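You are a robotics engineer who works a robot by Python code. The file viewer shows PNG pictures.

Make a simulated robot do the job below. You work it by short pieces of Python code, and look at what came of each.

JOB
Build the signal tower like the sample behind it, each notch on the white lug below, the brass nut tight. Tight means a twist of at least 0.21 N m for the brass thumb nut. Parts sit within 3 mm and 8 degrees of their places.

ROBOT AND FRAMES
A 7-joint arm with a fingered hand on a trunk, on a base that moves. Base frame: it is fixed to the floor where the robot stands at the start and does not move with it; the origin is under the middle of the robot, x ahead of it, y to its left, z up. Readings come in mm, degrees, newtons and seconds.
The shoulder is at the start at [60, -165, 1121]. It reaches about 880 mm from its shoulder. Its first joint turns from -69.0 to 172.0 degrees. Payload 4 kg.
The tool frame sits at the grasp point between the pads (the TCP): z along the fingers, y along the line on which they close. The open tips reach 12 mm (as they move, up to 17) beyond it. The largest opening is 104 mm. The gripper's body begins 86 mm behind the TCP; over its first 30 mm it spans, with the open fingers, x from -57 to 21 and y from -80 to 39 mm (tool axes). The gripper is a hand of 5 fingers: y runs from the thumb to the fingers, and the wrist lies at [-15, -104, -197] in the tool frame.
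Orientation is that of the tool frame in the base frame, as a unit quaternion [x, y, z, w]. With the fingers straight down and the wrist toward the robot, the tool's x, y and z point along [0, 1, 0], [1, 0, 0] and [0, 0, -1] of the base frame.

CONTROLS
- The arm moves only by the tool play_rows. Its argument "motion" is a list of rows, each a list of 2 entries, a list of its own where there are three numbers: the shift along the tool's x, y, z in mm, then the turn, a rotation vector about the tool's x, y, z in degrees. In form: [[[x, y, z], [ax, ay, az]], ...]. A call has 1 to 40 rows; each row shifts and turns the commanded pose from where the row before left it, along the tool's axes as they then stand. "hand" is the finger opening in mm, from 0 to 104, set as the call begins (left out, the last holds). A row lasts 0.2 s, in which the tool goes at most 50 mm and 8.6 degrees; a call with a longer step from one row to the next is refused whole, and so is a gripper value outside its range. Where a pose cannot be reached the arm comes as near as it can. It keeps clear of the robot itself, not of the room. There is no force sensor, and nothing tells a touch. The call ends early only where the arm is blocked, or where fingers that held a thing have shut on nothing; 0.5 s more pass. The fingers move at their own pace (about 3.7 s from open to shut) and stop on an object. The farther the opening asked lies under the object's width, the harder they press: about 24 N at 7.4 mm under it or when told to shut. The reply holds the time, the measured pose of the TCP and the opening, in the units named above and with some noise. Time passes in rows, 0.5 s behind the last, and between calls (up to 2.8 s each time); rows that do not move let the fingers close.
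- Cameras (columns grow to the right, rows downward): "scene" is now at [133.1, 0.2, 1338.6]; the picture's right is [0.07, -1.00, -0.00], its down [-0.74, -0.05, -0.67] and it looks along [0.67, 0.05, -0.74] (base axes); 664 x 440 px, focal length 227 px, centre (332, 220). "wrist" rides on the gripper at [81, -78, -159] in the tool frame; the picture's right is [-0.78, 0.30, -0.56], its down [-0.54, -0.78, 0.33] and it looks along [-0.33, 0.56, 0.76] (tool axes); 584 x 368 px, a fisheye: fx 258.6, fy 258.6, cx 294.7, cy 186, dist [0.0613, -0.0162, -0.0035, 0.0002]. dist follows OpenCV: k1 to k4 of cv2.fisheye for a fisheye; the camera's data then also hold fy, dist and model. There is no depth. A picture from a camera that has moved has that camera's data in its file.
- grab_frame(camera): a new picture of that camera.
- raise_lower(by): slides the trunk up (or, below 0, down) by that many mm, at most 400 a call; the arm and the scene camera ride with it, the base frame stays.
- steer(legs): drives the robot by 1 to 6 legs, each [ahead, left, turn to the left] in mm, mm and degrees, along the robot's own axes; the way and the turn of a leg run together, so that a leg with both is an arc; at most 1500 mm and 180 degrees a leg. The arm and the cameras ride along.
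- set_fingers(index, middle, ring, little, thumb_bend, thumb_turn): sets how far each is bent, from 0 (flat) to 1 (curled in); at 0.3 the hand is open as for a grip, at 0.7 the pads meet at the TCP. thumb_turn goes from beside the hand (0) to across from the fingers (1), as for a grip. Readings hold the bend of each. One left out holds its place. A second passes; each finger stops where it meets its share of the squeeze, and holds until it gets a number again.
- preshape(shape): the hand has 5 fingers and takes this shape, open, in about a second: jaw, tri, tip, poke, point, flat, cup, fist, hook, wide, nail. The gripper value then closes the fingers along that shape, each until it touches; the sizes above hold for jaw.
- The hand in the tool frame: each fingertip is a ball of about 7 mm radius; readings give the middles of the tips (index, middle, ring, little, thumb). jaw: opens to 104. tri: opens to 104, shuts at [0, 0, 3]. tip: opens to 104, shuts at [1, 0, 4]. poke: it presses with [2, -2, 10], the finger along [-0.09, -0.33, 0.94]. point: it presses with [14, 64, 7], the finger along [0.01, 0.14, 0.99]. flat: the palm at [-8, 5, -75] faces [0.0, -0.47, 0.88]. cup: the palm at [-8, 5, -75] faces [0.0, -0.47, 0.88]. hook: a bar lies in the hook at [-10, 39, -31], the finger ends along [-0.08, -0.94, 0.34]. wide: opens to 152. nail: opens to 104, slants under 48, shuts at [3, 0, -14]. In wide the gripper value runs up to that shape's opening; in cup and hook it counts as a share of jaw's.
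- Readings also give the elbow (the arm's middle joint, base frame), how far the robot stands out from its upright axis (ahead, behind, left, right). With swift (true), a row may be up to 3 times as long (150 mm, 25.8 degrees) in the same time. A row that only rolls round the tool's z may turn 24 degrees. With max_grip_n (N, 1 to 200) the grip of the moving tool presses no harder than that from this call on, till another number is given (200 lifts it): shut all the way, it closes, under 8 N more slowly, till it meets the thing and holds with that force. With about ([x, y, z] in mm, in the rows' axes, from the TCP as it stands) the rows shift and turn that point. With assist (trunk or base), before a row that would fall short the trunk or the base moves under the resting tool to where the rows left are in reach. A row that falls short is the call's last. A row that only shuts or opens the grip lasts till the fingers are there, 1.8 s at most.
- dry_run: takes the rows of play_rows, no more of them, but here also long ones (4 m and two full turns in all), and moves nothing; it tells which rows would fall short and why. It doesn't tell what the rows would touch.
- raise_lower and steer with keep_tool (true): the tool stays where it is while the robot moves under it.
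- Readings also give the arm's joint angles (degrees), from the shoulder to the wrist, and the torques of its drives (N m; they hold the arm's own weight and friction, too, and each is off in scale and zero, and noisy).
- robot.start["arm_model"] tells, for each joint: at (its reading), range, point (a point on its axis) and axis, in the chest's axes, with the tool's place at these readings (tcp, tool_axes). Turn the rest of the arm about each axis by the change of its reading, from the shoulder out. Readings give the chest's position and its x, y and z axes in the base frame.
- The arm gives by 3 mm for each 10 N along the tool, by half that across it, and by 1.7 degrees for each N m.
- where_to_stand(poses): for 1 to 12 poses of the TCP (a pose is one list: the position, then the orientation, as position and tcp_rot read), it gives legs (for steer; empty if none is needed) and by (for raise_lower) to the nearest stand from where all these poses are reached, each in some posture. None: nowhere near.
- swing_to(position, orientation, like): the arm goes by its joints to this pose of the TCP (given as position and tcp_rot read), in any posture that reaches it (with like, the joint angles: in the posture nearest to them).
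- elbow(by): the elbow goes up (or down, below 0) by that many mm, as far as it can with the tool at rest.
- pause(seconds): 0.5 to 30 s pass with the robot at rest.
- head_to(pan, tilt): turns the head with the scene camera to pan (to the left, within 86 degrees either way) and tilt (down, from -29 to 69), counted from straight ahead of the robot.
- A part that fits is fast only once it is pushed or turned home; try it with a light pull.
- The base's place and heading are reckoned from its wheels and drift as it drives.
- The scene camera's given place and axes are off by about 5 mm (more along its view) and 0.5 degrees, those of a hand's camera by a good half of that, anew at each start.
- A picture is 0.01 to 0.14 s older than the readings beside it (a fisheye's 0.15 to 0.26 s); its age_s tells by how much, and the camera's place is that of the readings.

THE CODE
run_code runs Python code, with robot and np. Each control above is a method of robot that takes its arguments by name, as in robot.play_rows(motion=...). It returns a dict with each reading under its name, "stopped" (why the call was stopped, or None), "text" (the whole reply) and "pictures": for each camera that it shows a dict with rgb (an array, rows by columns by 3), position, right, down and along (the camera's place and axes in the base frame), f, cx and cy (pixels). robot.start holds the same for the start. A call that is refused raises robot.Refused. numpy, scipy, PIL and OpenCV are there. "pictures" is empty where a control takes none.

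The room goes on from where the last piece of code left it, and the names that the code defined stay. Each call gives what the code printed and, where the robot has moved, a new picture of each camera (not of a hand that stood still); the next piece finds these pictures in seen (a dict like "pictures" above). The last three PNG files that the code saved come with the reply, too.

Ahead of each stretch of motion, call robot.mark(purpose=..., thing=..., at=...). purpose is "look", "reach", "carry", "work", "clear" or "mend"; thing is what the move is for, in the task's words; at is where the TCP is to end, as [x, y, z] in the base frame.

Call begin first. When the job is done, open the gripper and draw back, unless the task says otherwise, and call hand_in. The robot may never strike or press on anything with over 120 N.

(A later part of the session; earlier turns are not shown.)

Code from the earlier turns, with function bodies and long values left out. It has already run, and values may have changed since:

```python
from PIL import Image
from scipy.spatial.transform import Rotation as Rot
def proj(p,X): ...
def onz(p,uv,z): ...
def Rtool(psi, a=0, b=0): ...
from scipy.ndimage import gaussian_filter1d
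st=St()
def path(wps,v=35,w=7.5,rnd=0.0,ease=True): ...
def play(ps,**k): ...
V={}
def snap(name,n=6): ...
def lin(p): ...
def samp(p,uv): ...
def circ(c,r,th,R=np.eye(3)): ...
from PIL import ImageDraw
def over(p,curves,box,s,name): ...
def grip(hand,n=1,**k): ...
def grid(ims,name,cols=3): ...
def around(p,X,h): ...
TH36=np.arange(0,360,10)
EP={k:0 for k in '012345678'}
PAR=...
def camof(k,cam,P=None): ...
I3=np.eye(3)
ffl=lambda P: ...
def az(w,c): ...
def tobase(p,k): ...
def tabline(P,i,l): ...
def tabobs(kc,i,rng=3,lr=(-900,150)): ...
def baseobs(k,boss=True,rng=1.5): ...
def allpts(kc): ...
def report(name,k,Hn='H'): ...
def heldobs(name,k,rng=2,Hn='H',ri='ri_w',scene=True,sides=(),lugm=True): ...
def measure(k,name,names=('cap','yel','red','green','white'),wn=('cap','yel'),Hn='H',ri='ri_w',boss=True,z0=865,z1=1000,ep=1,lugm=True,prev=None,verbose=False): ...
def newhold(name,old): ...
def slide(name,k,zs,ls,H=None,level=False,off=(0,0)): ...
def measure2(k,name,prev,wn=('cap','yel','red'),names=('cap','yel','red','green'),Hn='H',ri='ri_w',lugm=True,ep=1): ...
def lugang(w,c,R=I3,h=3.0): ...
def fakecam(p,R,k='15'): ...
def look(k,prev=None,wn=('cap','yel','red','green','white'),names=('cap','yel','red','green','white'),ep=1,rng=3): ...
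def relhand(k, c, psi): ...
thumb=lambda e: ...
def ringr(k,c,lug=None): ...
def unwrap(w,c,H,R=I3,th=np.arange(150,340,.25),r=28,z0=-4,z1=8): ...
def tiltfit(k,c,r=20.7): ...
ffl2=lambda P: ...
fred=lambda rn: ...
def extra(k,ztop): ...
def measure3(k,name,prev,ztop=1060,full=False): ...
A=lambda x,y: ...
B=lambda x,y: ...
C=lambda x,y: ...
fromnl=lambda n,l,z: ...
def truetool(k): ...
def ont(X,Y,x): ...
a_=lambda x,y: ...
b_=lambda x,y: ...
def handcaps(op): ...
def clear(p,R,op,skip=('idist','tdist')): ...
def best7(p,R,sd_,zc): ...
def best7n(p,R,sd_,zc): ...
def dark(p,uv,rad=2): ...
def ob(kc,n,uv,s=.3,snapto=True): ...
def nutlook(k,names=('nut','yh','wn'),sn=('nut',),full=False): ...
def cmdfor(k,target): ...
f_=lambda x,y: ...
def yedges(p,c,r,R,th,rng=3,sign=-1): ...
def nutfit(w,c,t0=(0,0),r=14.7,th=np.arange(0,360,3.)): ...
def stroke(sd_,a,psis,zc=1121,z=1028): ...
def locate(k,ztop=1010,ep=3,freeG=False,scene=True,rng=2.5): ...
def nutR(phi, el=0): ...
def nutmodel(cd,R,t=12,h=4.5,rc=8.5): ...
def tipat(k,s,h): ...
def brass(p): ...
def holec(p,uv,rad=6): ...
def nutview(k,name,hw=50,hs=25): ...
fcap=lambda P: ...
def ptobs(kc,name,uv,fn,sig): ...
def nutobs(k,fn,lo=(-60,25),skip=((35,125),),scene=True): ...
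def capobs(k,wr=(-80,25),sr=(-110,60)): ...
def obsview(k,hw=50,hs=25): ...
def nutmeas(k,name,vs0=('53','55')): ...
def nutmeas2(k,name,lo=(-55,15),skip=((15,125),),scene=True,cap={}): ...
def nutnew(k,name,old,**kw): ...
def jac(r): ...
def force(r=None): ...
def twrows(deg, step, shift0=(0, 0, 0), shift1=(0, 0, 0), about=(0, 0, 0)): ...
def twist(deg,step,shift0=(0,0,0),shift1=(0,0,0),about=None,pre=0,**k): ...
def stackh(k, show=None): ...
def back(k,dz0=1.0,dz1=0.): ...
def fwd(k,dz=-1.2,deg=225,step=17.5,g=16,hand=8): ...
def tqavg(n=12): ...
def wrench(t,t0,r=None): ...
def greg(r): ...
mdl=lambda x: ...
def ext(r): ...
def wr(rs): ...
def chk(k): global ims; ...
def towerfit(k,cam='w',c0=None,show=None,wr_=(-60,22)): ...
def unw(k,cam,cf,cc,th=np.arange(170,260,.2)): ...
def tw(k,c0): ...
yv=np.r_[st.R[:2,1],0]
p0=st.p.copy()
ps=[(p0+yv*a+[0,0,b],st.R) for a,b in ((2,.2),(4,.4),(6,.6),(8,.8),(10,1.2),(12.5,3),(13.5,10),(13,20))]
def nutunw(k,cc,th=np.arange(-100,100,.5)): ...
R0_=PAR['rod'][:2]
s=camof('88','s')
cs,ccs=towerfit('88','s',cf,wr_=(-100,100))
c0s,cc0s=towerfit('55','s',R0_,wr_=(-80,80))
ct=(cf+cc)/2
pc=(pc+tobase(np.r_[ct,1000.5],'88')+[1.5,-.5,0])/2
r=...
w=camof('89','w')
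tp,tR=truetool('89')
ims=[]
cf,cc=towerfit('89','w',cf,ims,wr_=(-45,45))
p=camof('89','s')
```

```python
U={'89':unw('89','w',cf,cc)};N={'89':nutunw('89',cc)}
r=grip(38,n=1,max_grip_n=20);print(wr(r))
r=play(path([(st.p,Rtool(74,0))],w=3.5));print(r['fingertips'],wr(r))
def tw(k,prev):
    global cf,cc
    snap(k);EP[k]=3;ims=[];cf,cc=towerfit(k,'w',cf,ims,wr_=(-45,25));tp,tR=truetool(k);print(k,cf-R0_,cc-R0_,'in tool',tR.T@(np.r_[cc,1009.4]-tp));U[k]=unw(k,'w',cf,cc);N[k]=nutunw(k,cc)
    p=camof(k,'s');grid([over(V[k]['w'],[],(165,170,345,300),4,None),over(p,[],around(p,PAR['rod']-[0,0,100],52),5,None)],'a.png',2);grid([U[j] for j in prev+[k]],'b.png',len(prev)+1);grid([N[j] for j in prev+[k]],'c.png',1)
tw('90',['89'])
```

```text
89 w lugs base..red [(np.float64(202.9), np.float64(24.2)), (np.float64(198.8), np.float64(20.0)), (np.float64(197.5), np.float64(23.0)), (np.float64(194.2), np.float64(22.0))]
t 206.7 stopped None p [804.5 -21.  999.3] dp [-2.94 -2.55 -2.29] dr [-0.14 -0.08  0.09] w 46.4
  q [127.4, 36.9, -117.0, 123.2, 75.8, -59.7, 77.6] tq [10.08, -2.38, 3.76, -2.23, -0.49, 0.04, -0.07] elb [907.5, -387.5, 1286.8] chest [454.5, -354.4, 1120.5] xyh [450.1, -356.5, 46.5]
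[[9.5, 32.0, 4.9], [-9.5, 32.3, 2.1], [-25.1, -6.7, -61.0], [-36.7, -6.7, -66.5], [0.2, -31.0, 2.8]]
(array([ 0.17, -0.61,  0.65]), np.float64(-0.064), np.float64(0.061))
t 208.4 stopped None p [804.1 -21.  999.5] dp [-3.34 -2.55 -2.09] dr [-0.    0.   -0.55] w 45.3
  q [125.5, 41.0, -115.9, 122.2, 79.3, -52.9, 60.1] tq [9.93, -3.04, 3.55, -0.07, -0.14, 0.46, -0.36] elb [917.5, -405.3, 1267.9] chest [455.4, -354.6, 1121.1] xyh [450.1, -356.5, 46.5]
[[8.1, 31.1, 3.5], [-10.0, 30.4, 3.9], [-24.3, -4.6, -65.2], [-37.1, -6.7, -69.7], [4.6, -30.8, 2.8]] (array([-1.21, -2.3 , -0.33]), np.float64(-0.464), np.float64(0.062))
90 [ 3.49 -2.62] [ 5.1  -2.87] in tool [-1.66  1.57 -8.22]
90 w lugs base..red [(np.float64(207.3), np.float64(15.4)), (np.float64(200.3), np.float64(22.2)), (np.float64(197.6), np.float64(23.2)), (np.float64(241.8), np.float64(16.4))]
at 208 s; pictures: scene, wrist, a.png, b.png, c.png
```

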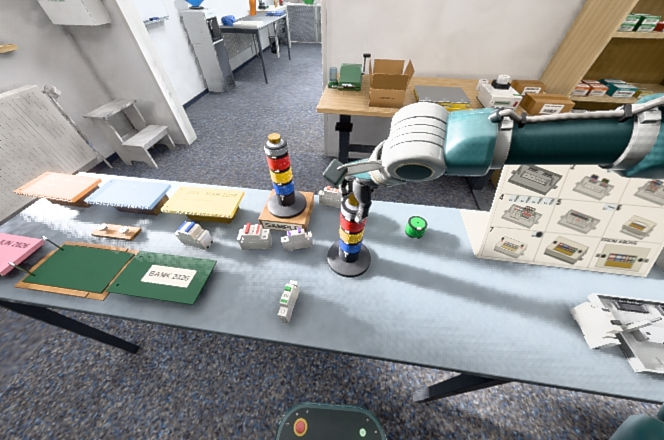

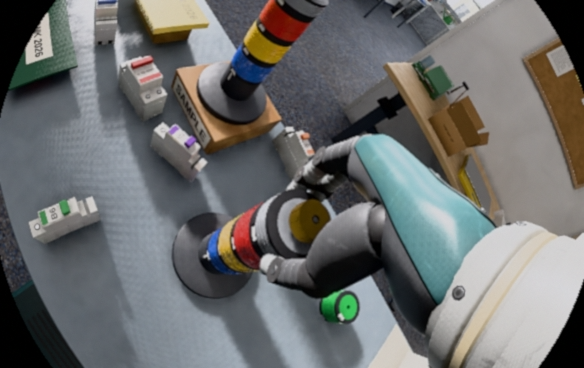

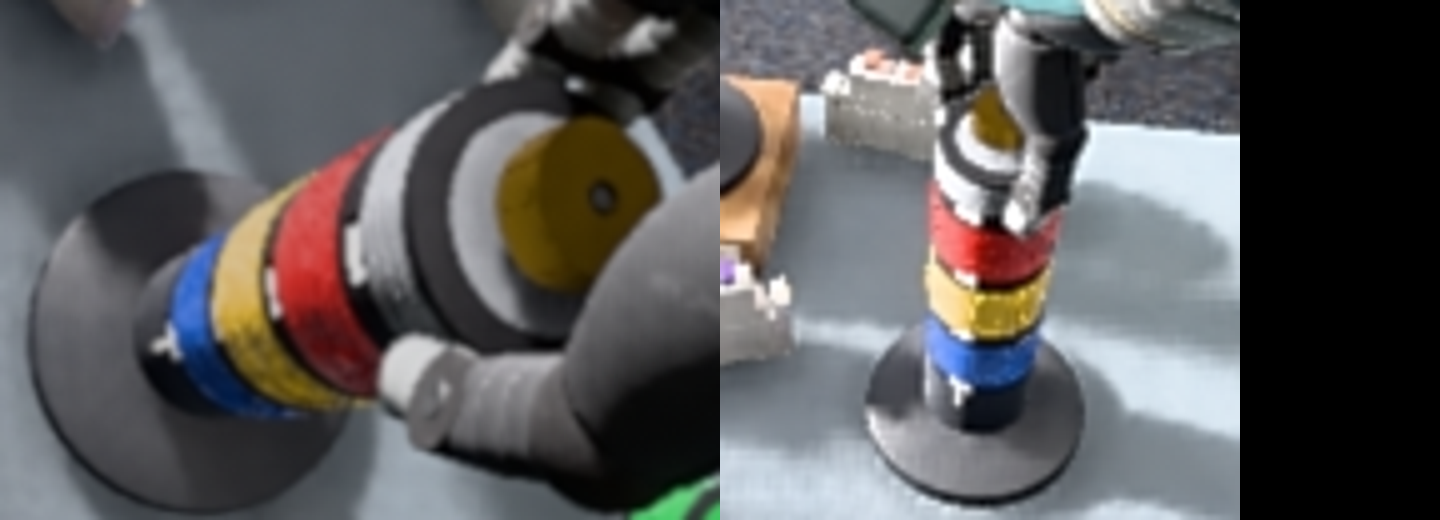

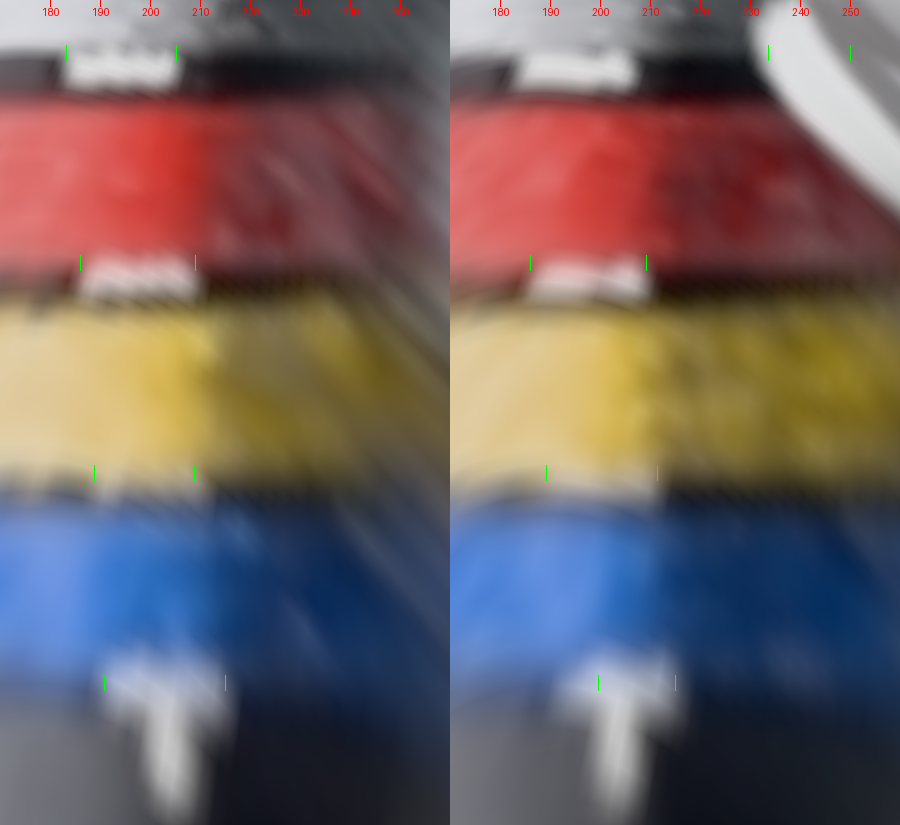

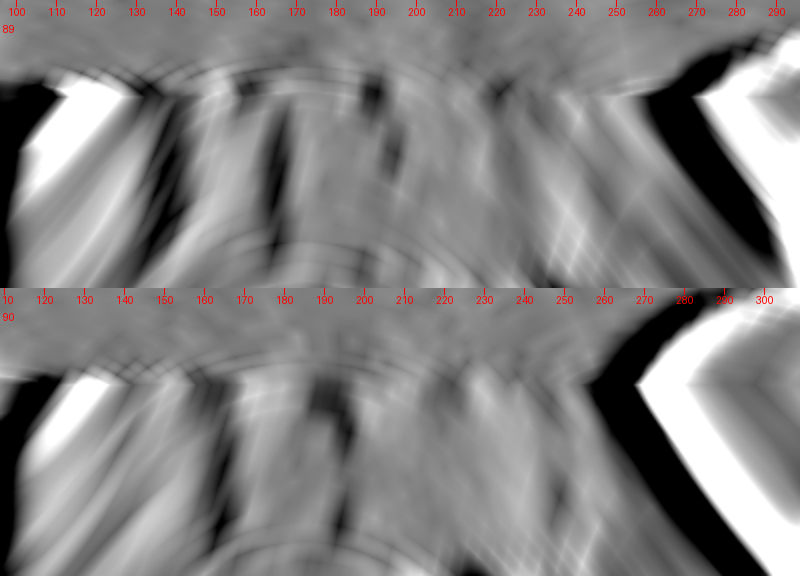

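```python
us=[]
import io,contextlib
for k in ('55','66','68','70','72','74','75','76','77','78','79','80','81','82'):
    with contextlib.redirect_stdout(io.StringIO()):
        try: a,b=towerfit(k,'s',R0_,wr_=(-60,60))
        except Exception as e: a=b=R0_
        u=unw(k,'s',a,a-[.3,.6],th=np.arange(170,260,.2))
    u=u.crop((100,0,400,825)).resize((240,500));ImageDraw.Draw(u).text((5,20),k,fill='red');ImageDraw.Draw(u).line((124,0,124,500),fill='lime');us.append(u);print(k,a-R0_,b-R0_)
grid(us,'a.png',7)
us=[]
for k in ('65','76','77','80'):
    a,b=towerfit(k,'w',R0_);us.append(unw(k,'w',a,b))
grid(us,'b.png',4)
```

```text
55 [0.18 0.64] [-0.23 -0.02]
66 [-0.4   1.08] [-0.64  0.46]
68 [-0.35  1.3 ] [-0.47  0.36]
70 [-0.35  1.09] [-0.68  0.  ]
72 [-0.18  1.12] [-0.04  0.21]
74 [-0.52  0.94] [0.07 0.62]
75 [-0.32  1.  ] [0.54 0.62]
76 [-0.39  0.96] [-1.01  0.25]
77 [-0.15  0.86] [-1.13  0.99]
78 [-0.27  1.04] [-0.17  1.25]
79 [-0.29  1.08] [-0.48  0.78]
80 [-0.41  1.3 ] [-0.07  1.64]
81 [-0.14  0.91] [-0.43  0.6 ]
82 [-0.45  0.87] [-0.46 -0.27]
65 w lugs base..red [(np.float64(218.6), np.float64(6.8)), (np.float64(191.6), np.float64(21.2)), (np.float64(218.0), np.float64(21.6)), (np.float64(219.7), np.float64(23.4))]
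76 w lugs base..red [(np.float64(221.6), np.float64(7.6)), (np.float64(189.0), np.float64(16.8)), (np.float64(192.4), np.float64(14.8)), (np.float64(187.0), np.float64(29.6))]
77 w lugs base..red [(np.float64(217.8), np.float64(10.4)), (np.float64(187.0), np.float64(16.8)), (np.float64(239.6), np.float64(31.2)), (np.float64(206.8), np.float64(7.6))]
80 w lugs base..red [(np.float64(220.0), np.float64(20.4)), (np.float64(188.7), np.float64(11.8)), (np.float64(212.0), np.float64(20.8)), (np.float64(211.2), np.float64(23.6))]
at 208 s; pictures: a.png, b.png
```

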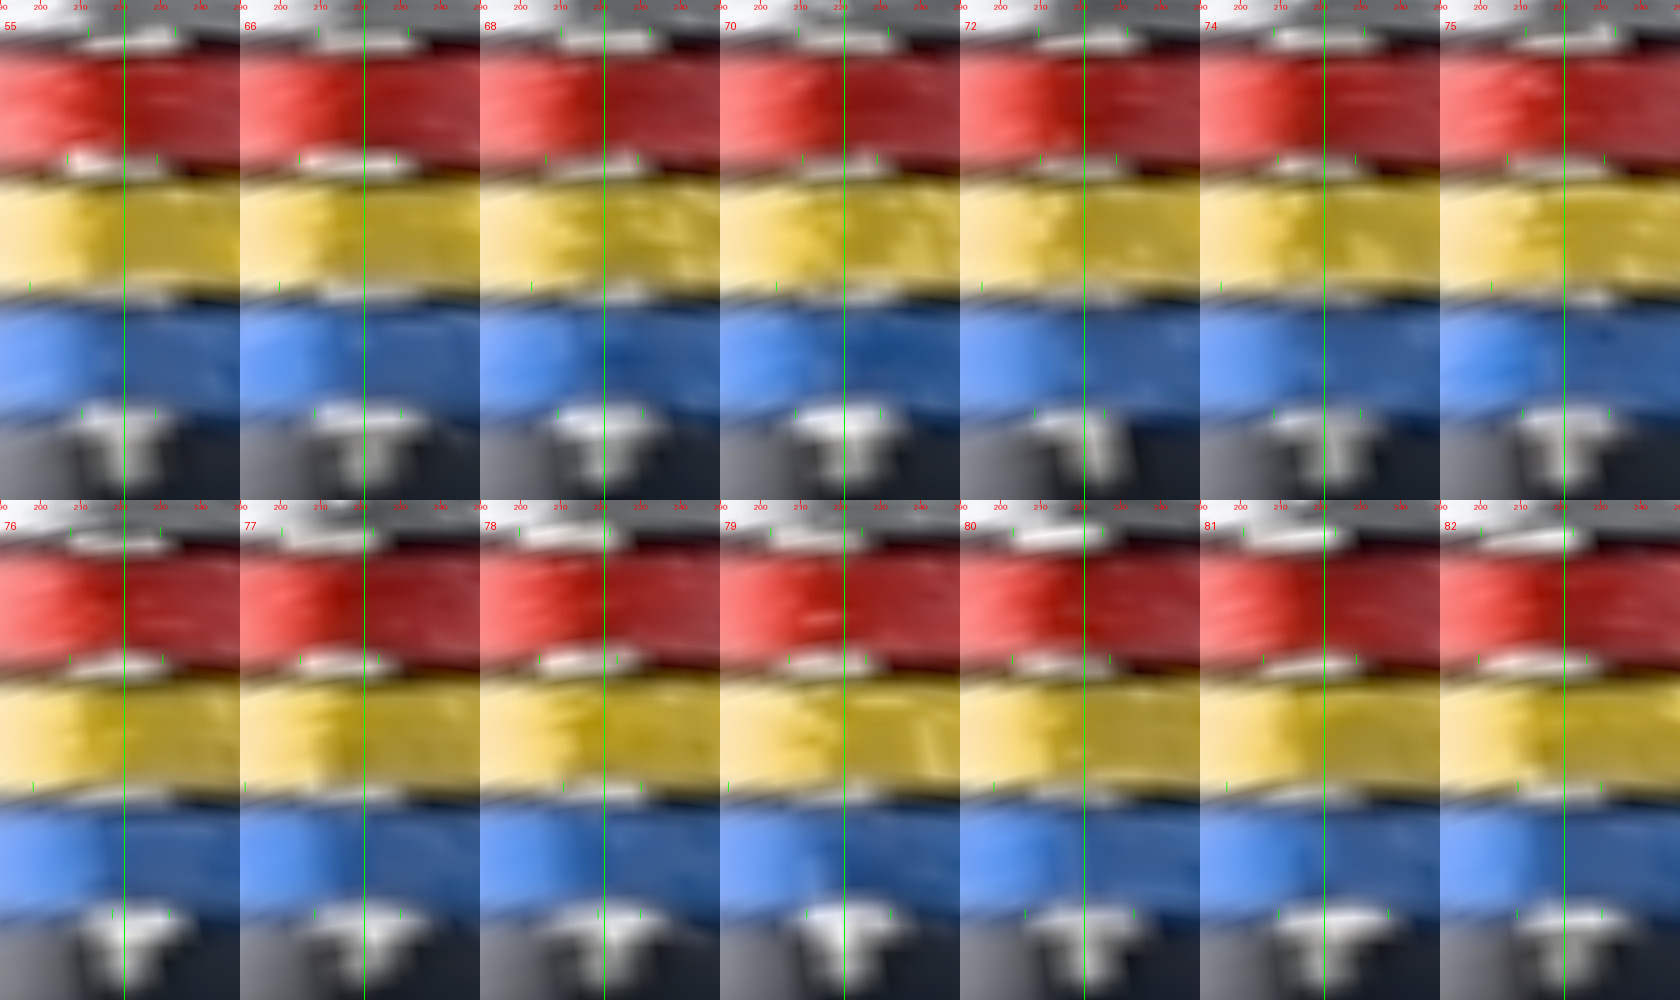

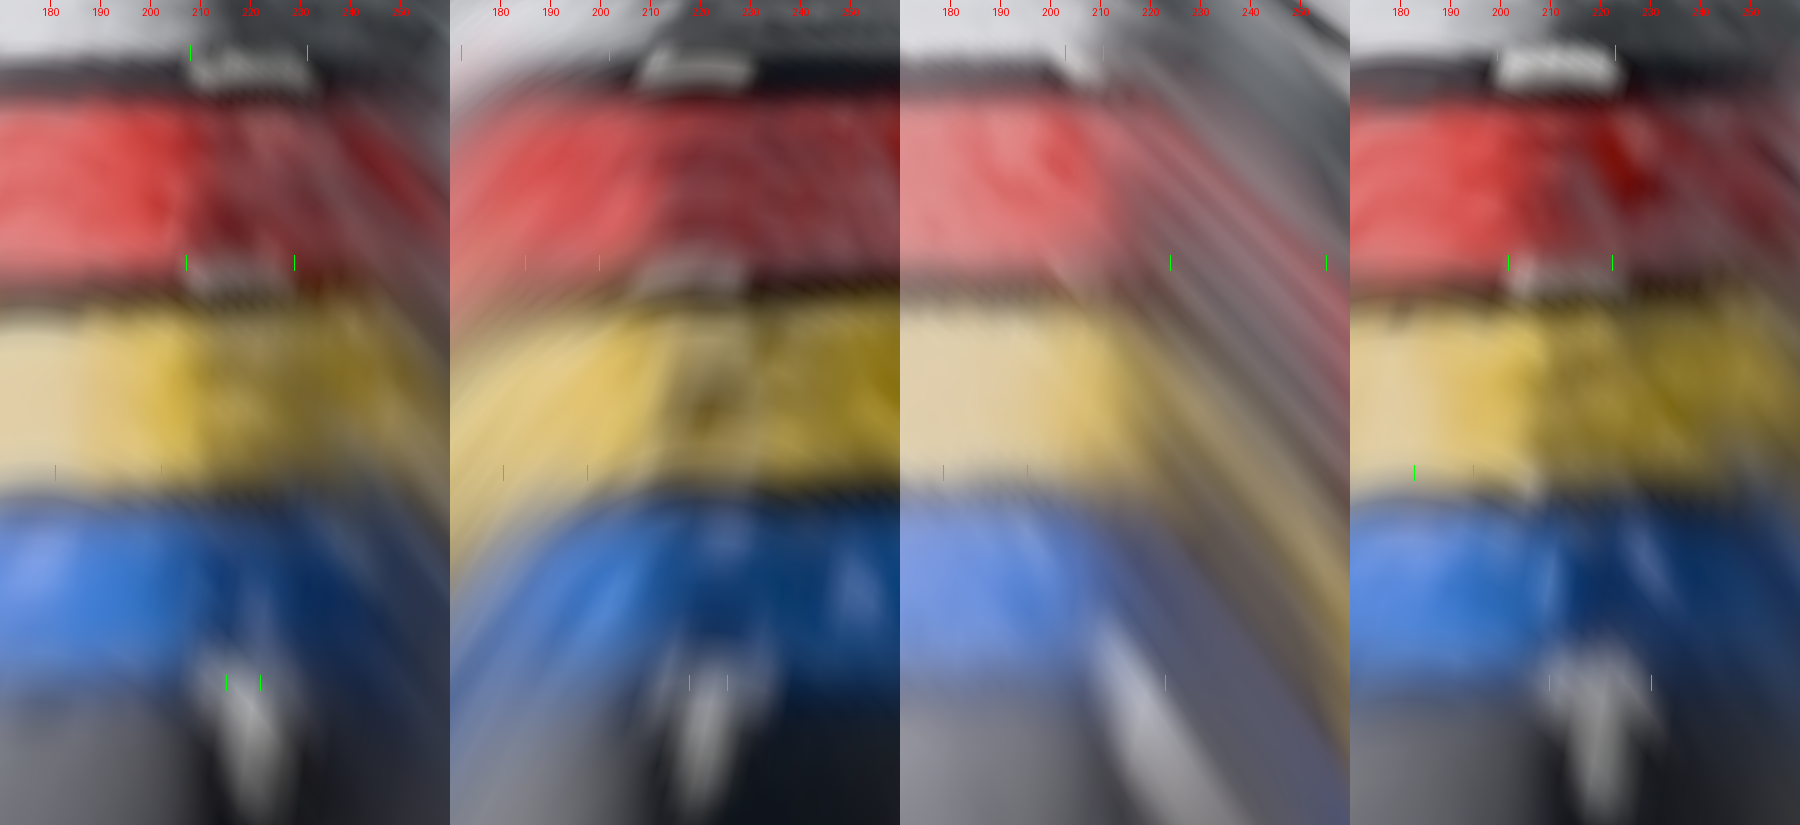

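```python
r=play(path([(st.p+[.3,1.0,2],Rtool(75,0)),(st.p+[-3.6,3.6,2],Rtool(91,0))],v=2,w=3));print(r['fingertips'],wr(r))
tw('91',['90'])
```

```text
t 210.4 stopped None p [ 800.4  -17.2 1001.4] dp [-3.44 -2.35 -2.19] dr [ 0.11  0.   -0.89] w 43.7
  q [122.7, 43.6, -114.2, 118.9, 89.6, -46.2, 34.6] tq [11.62, -4.24, 6.15, -1.07, -0.09, 1.48, -0.18] elb [926.1, -413.3, 1251.9] chest [456.8, -354.4, 1121.6] xyh [450.2, -356.5, 46.5]
[[8.5, 29.8, 4.6], [-9.2, 32.0, 4.4], [-24.3, -4.6, -65.2], [-37.1, -6.7, -69.7], [-1.7, -31.4, 3.3]] (array([-2.3 ,  0.67,  4.  ]), np.float64(-0.398), np.float64(0.065))
91 [ 6.59 -0.45] [ 7.53 -1.14] in tool [-6.48  0.26 -8.74]
91 w lugs base..red [(np.float64(221.2), np.float64(7.6)), (np.float64(184.7), np.float64(25.0)), (np.float64(216.3), np.float64(22.6)), (np.float64(212.9), np.float64(23.0))]
at 210 s; pictures: scene, wrist, a.png, b.png, c.png
```

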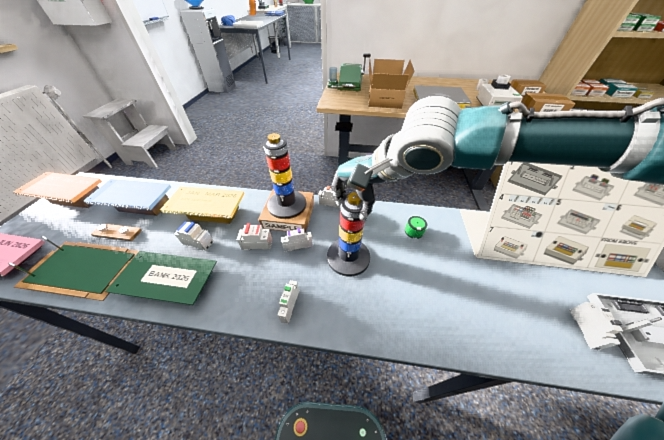

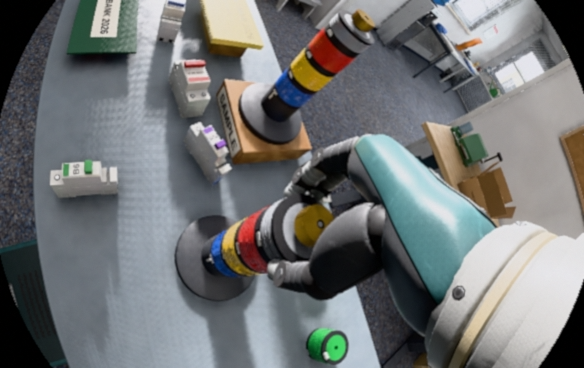

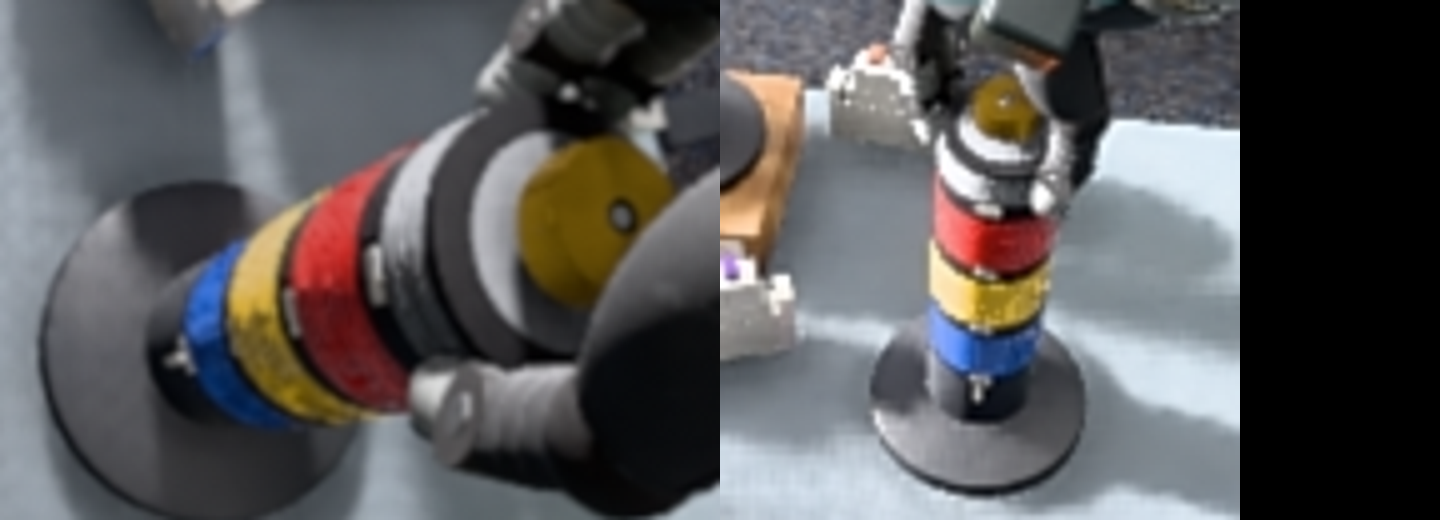

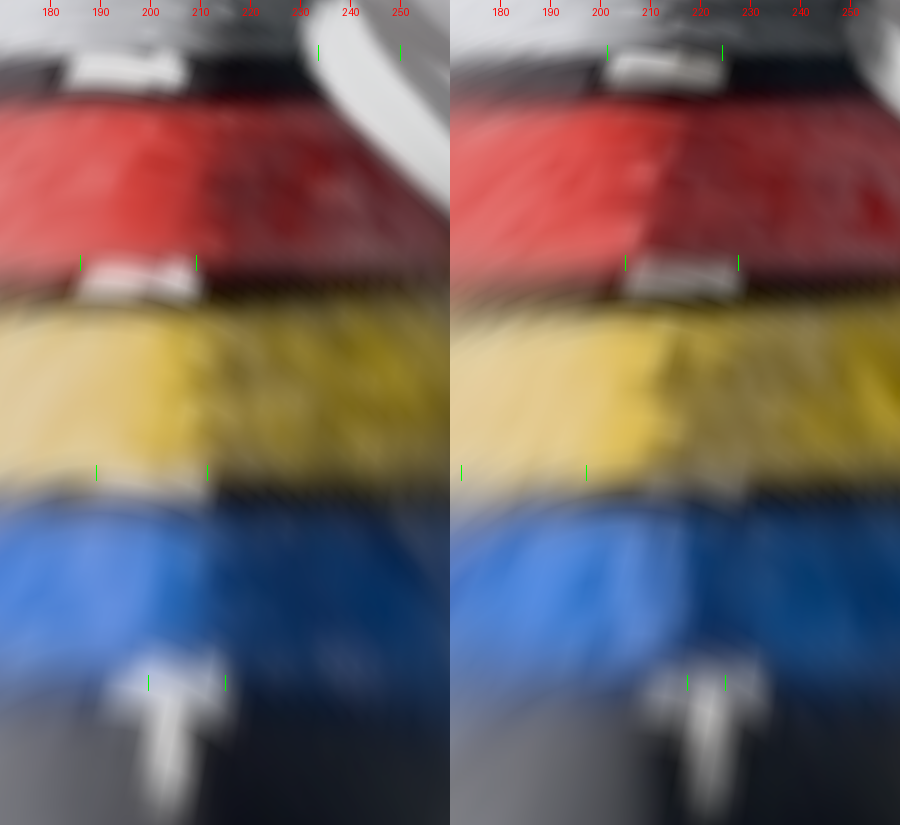

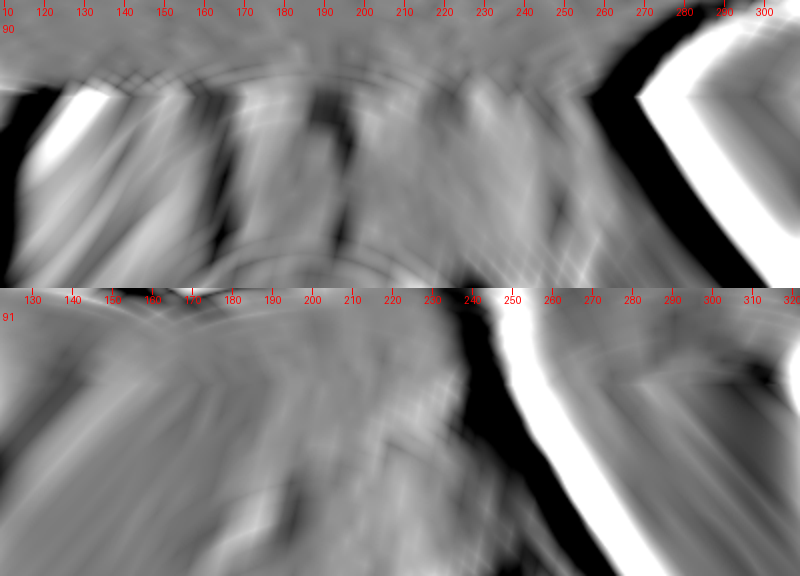

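```python
ims=[]
for k in ('65','76','77','80','81','86'):
    p=camof(k,'s');tp,tR=truetool(k);tips=np.array(V[k]['r']['fingertips'])[[0,1,4]]@tR.T+tp
    im=over(p,[tips,np.c_[tips[:,:2],np.full(3,1009.4)]],around(p,PAR['rod']-[0,0,12],18),16,None);ImageDraw.Draw(im).text((5,5),k,fill='red');ims.append(im);print(k,tips[:,2]-1009.4)
grid(ims,'a.png',3)
ims=[]
for k in ('53','55','65','76','77','80'):
    p=camof(k,'w');tp,tR=truetool(k);tips=np.array(V[k]['r']['fingertips'])[[0,1,4]]@tR.T+tp;cur=[]
    for t in tips:
        d=t-p['position'];d/=np.linalg.norm(d);a=np.cross(d,[0,0,1]);a/=np.linalg.norm(a);cur.append(circ(t,7,TH36,np.c_[a,np.cross(d,a),d]))
    im=over(p,cur,(255,190,335,270),7,None);ImageDraw.Draw(im).text((5,5),k,fill='red');ims.append(im)
grid(ims,'b.png',3)
```

```text
65 [14.77 15.66 14.84]
76 [11.41 10.8  11.68]
77 [11.84 11.44 12.96]
80 [10.6  11.17 13.56]
81 [ 8.97  9.61 10.3 ]
86 [12.27 10.36 12.95]
at 210 s; pictures: a.png, b.png
```

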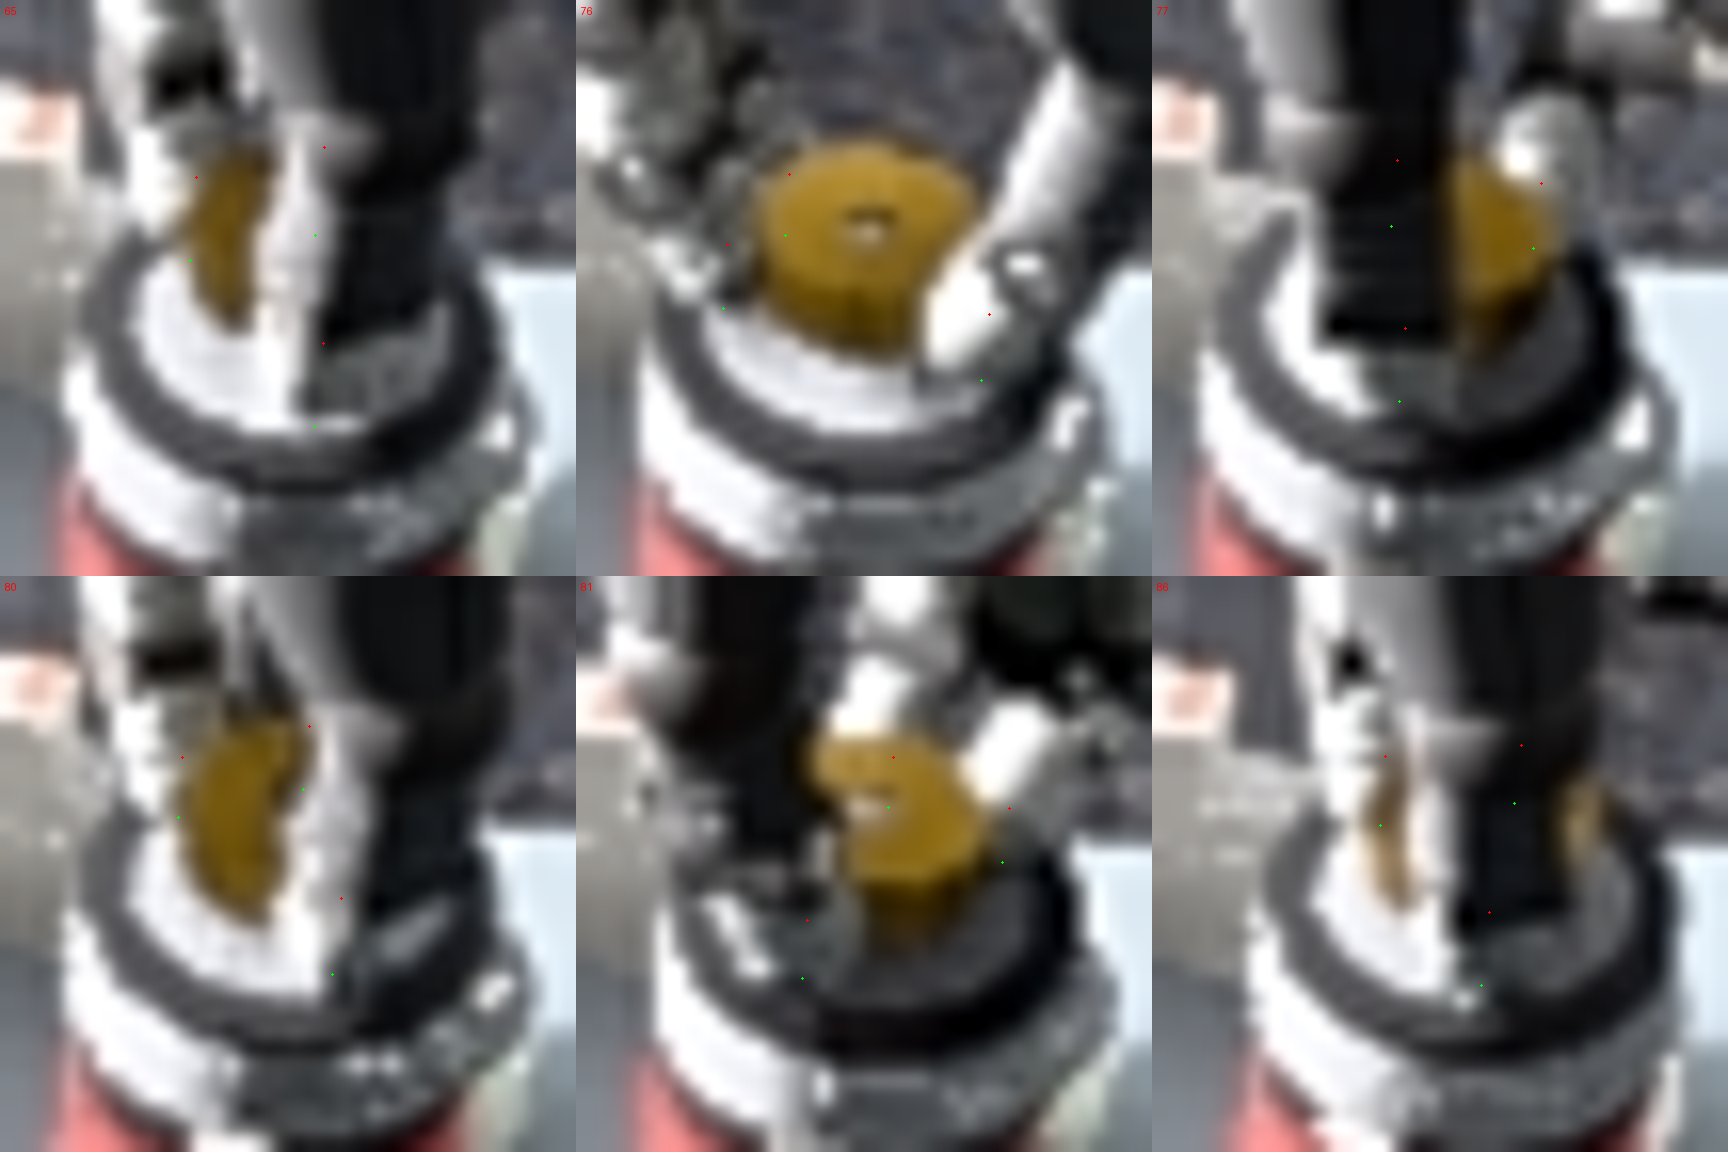

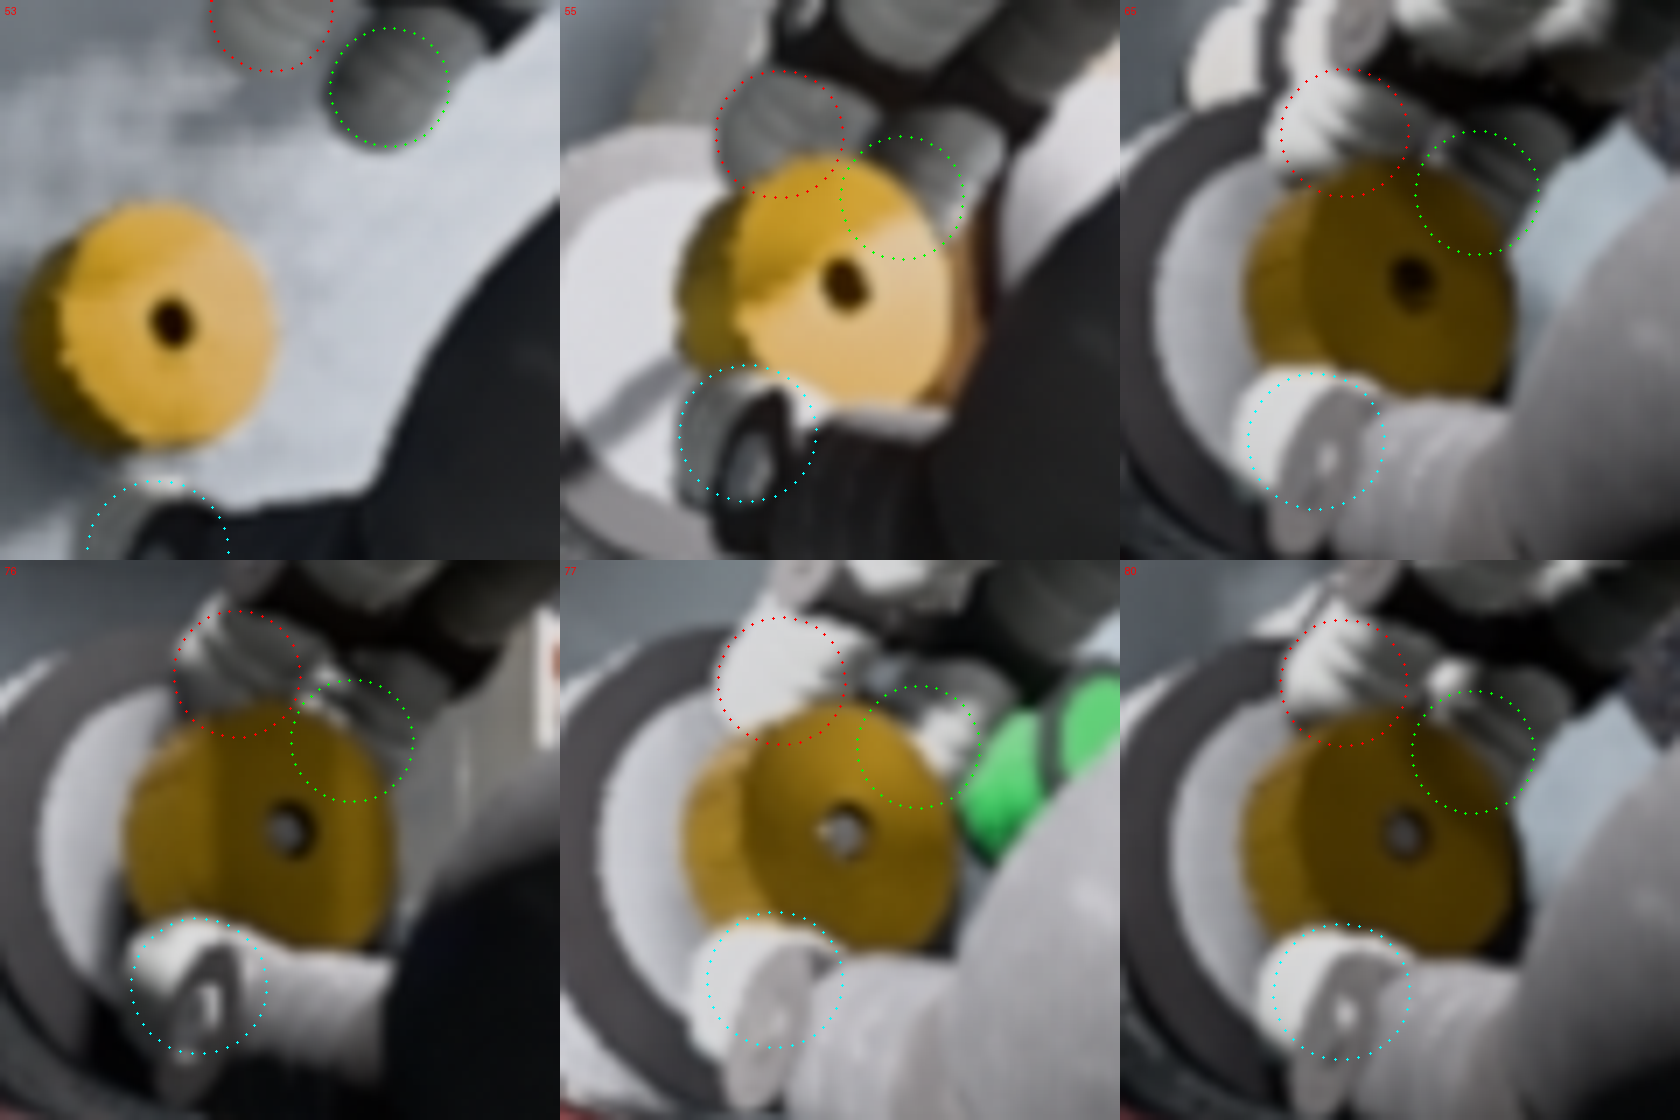

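```python
tp,tR=truetool('91');print(tp,st.p,tobase(tp,'91')-st.p)
for k in ('67','69','71','73','75','79','84','88','89'): print(k,np.degrees(np.arctan2(V[k]['cR'][1,1],V[k]['cR'][0,1])).round(),tobase(truetool(k)[0],k)-V[k]['cp'])
for k in ('66','68','70','72','74','76','77','78','80','81','82','83','85','86','90','91'): print(k,np.degrees(np.arctan2(V[k]['cR'][1,1],V[k]['cR'][0,1])).round(),tobase(truetool(k)[0],k)-V[k]['cp'],wr(V[k]['r'])[0])
a,b=towerfit('91','s',cf,wr_=(-90,20));print(a-R0_,b-R0_)
```

```text
[ 816.97  -12.86 1000.65] [ 803.84  -14.85 1003.59] [-3.17 -2.01 -2.93]
67 175.0 [-2.3  -0.13  0.06]
69 175.0 [-3.05 -0.76  1.3 ]
71 175.0 [-1.79  0.15  0.6 ]
73 175.0 [-3.12  0.43  0.97]
75 175.0 [-2.59 -0.1   0.34]
79 175.0 [-2.4   0.74  1.4 ]
84 90.0 [-1.99  1.45  0.45]
88 40.0 [-5.27 -1.11 -2.17]
89 60.0 [-3.21 -1.34 -0.79]
66 -45.0 [-0.53 -0.13  2.7 ] [ 1.41  1.84 -2.96]
68 -50.0 [-2.36  0.56  0.09] [-1.92 -2.76  1.26]
70 -50.0 [-0.02  0.97  1.22] [-1.14 -3.23  0.93]
72 -50.0 [-0.65 -0.33  0.45] [-0.08 -0.71 -0.45]
74 -50.0 [-1.09  0.93  1.07] [-0.15 -3.6   2.16]
76 105.0 [-2.58  0.07  0.64] [ 1.64  0.36 -1.04]
77 30.0 [-1.46  0.8   0.92] [ 2.48 -0.45  0.57]
78 -50.0 [-0.14  0.39  1.25] [ 0.8   0.06 -0.12]
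80 65.0 [-1.97  1.97  1.31] [-2.37 -2.39 -0.26]
81 10.0 [-1.54 -0.83 -0.14] [-1.39 -0.94 -0.5 ]
82 -50.0 [-1.89 -1.63  0.06] [ 1.46  2.07 -0.02]
83 -70.0 [-3.11  0.8   0.95] [3.93 0.31 1.74]
85 50.0 [ 0.19 -0.05  1.35] [-2.7   3.27 -0.15]
86 50.0 [-2.24  0.71  5.9 ] [-0.23  0.95 -7.09]
90 74.0 [-4.79 -0.92 -0.4 ] [-1.21 -2.3  -0.33]
91 91.0 [-3.17 -2.01 -2.93] [-2.3   0.67  4.  ]
[ 5.77 -0.17] [ 5.73 -0.79]
at 210 s; pictures: none, as the robot has not moved
```

```python
ct=R0_+[6.1,-.5];pn=tobase(np.r_[ct,1024.6],'91')+[2,-.2,0]
robot.mark(purpose='mend',thing='brass nut',at=list(map(float,pn)))
r=play([(st.p+[.5,0,-.7],Rtool(89,0)),(st.p+[1.5,0,-1],Rtool(86,0)),(st.p+[2.5,-.5,-1],Rtool(83,0))],hand=64)
if r['width']>58:
    r=play(path([(np.r_[pn[:2],1028],Rtool(62,0))],v=9,w=7,ease=False))
    r=play(path([(pn+[0,0,2.5],Rtool(25,0)),(pn,Rtool(10,0))],w=8.4),hand=36);print(r['fingertips'],wr(r))
def pos(k):
    global cf,cc
    snap(k);EP[k]=3;ims=[];cf,cc=towerfit(k,'w',cf,ims,wr_=(-55,25));tp,tR=truetool(k);print(k,cf-R0_,cc-R0_,'cap in tool',tR.T@(np.r_[cc,1009.4]-tp))
    w=camof(k,'w');a=lin(w);y0=(a[...,0]-a[...,2]);u=proj(w,np.r_[cc,1025.3])
    for it in range(4):
        x,y=int(round(u[0])),int(round(u[1]));Y,X=np.mgrid[y-6:y+7,x-6:x+7];b=y0[y-6:y+7,x-6:x+7];wt=np.clip(np.percentile(b,70)*.7-b,0,None);u=np.array([(wt*X).sum(),(wt*Y).sum()])/wt.sum()
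    print('hole px',u,'nut in tool',tR.T@(onz(w,u,1025.3)-tp))
    p=camof(k,'s');grid([over(V[k]['w'],[u[None]],(165,170,345,300),4,None),over(p,[],around(p,PAR['rod']-[0,0,100],52),5,None)],'a.png',2)
pos('92');N['92']=nutunw('92',cc);N['92'].save('b.png')
```

```text
t 212.2 stopped None p [ 802.9  -17.4 1001.1] dp [-3.44 -2.05 -1.49] dr [-0.1   0.24  0.12] w 63.8
  q [124.5, 42.3, -116.1, 119.9, 85.2, -47.7, 45.5] tq [9.92, -2.68, 3.79, -1.43, -0.31, 0.5, -0.01] elb [922.1, -412.3, 1263.1] chest [456.1, -354.5, 1120.5] xyh [450.1, -356.5, 46.5]
t 213.4 stopped None p [ 804.2  -18.  1025.9] dp [-3.52 -1.82 -2.1 ] dr [-0.06 -0.22 -0.13] w 63.8
  q [129.4, 37.5, -115.2, 121.3, 80.7, -59.9, 72.2] tq [10.07, -2.85, 3.56, -1.81, -0.57, 0.09, 0.01] elb [904.3, -396.6, 1294.1] chest [456.1, -354.1, 1122.1] xyh [450.1, -356.5, 46.5]
t 215.5 stopped None p [ 804.5  -19.  1024.5] dp [-3.22 -2.82 -0.1 ] dr [-0.07 -0.09  0.14] w 35.1
  q [132.7, 19.0, -118.1, 113.2, 91.3, -84.7, 121.7] tq [10.27, 0.06, 2.6, -1.93, -0.39, -0.36, -0.06] elb [853.1, -309.4, 1336.7] chest [455.3, -353.5, 1120.8] xyh [450.1, -356.5, 46.5]
[[9.4, 25.1, 3.7], [-9.2, 25.3, 4.8], [-25.3, -6.7, -54.9], [-36.4, -8.4, -61.8], [-0.8, -26.9, 3.8]] (array([-0.19, -0.48, -0.91]), np.float64(-0.07), np.float64(0.061))
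92 [ 5.35 -1.09] [ 7.   -2.36] cap in tool [ 0.56  1.96 14.07]
hole px [292.99 225.14] nut in tool [ 1.89  1.28 -1.84]
at 215 s; pictures: scene, wrist, a.png, b.png
```

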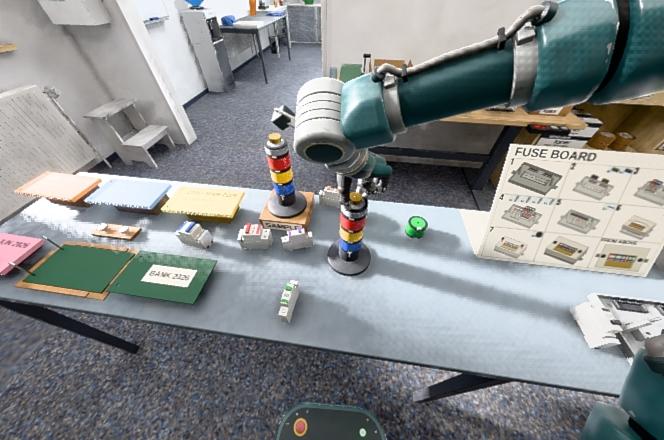

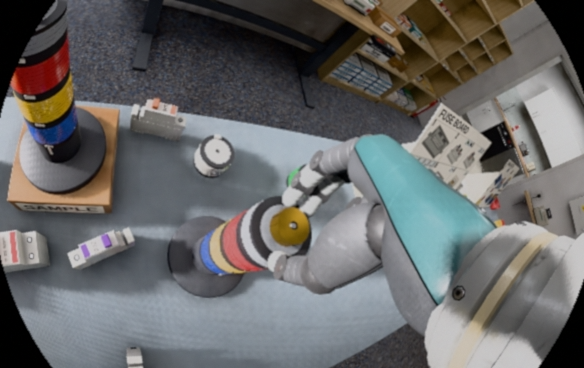

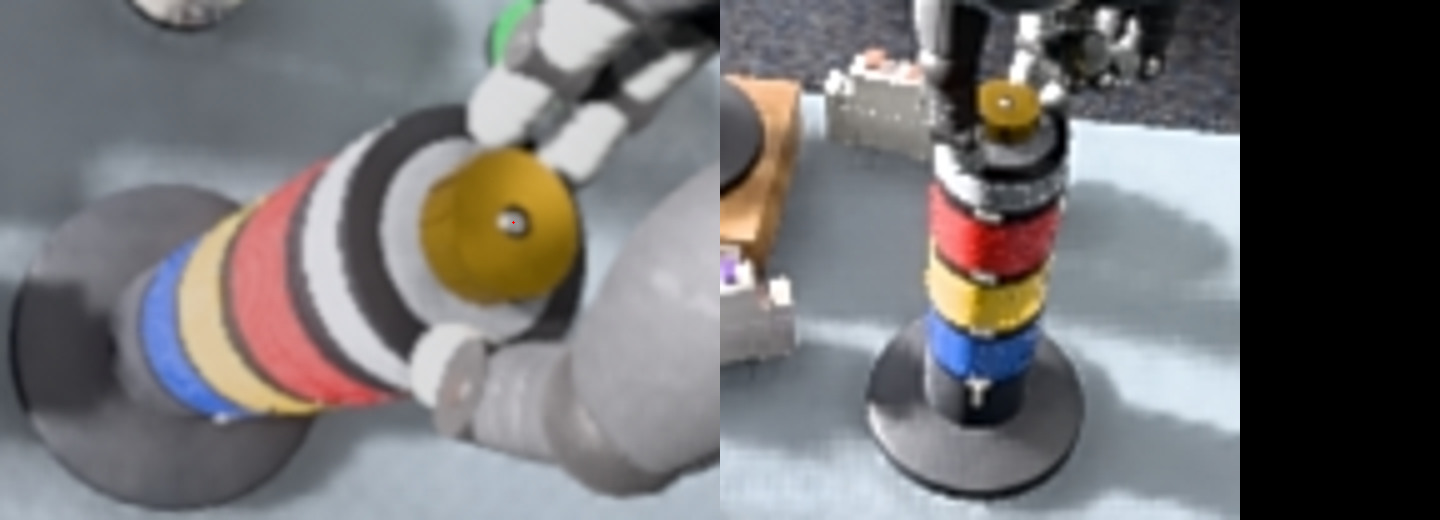

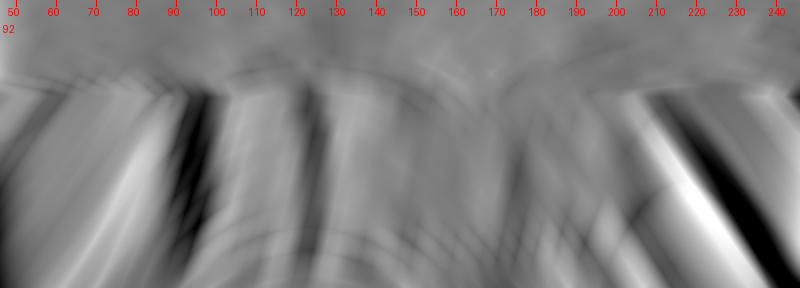

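```python
r=play([(st.p+[1.0,1.8,.5],st.R)]*4,hand=8,max_grip_n=20);print(r['fingertips'],wr(r))
r=play(path([(st.p,Rtool(38,0))],w=5.5));print(r['fingertips'],wr(r))
def sl(k):
    a,b=towerfit(k,'s',cf,wr_=(-60,60));return unw(k,'s',a,a-[.1,.6])
pos('93');N['93']=nutunw('93',cc);grid([N['92'],N['93']],'b.png',1);grid([sl('92'),sl('93')],'c.png',2)
```

```text
t 216.7 stopped None p [ 805.8  -16.8 1024.7] dp [-2.92 -2.42 -0.4 ] dr [-0.09  0.07  0.14] w 19.0
  q [132.6, 19.1, -118.0, 112.8, 91.2, -84.6, 121.1] tq [9.61, 0.0, 2.24, -2.09, -0.27, -0.45, -0.06] elb [849.2, -311.9, 1334.3] chest [455.2, -353.7, 1120.9] xyh [450.1, -356.5, 46.5]
[[8.0, 17.2, 4.0], [-8.5, 15.9, 4.4], [-25.8, -6.2, -58.9], [-35.8, -8.1, -64.9], [-0.6, -18.8, 3.0]] (array([ 0.22, -0.67, -2.06]), np.float64(-0.026), np.float64(0.061))
t 218.5 stopped None p [ 808.8  -17.8 1024.2] dp [ 0.08 -3.42 -0.9 ] dr [-0.05 -0.1  -0.46] w 17.6
  q [131.9, 28.7, -117.1, 119.8, 81.3, -72.0, 98.8] tq [9.37, -2.75, 4.24, -1.03, -0.09, 0.86, -0.1] elb [880.7, -357.6, 1319.4] chest [455.8, -355.4, 1121.8] xyh [450.2, -356.5, 46.4]
[[7.8, 18.2, 3.7], [-10.6, 12.7, 3.1], [-25.3, -3.7, -65.0], [-36.8, -4.9, -69.3], [1.8, -15.5, 3.0]] (array([-4.3 ,  0.75, -1.23]), np.float64(-0.224), np.float64(0.06))
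93 [7.33 2.14] [7.99 0.79] cap in tool [ 2.13  1.48 14.99]
hole px [290.31 224.39] nut in tool [ 3.72  1.13 -0.91]
92 s lugs base..red [(np.float64(222.3), np.float64(27.0)), (np.float64(188.2), np.float64(21.2)), (np.float64(215.7), np.float64(24.2)), (np.float64(214.4), np.float64(22.8))]
93 s lugs base..red [(np.float64(222.9), np.float64(27.4)), (np.float64(190.7), np.float64(23.0)), (np.float64(219.8), np.float64(18.8)), (np.float64(216.1), np.float64(22.6))]
at 219 s; pictures: scene, wrist, a.png, b.png, c.png
```

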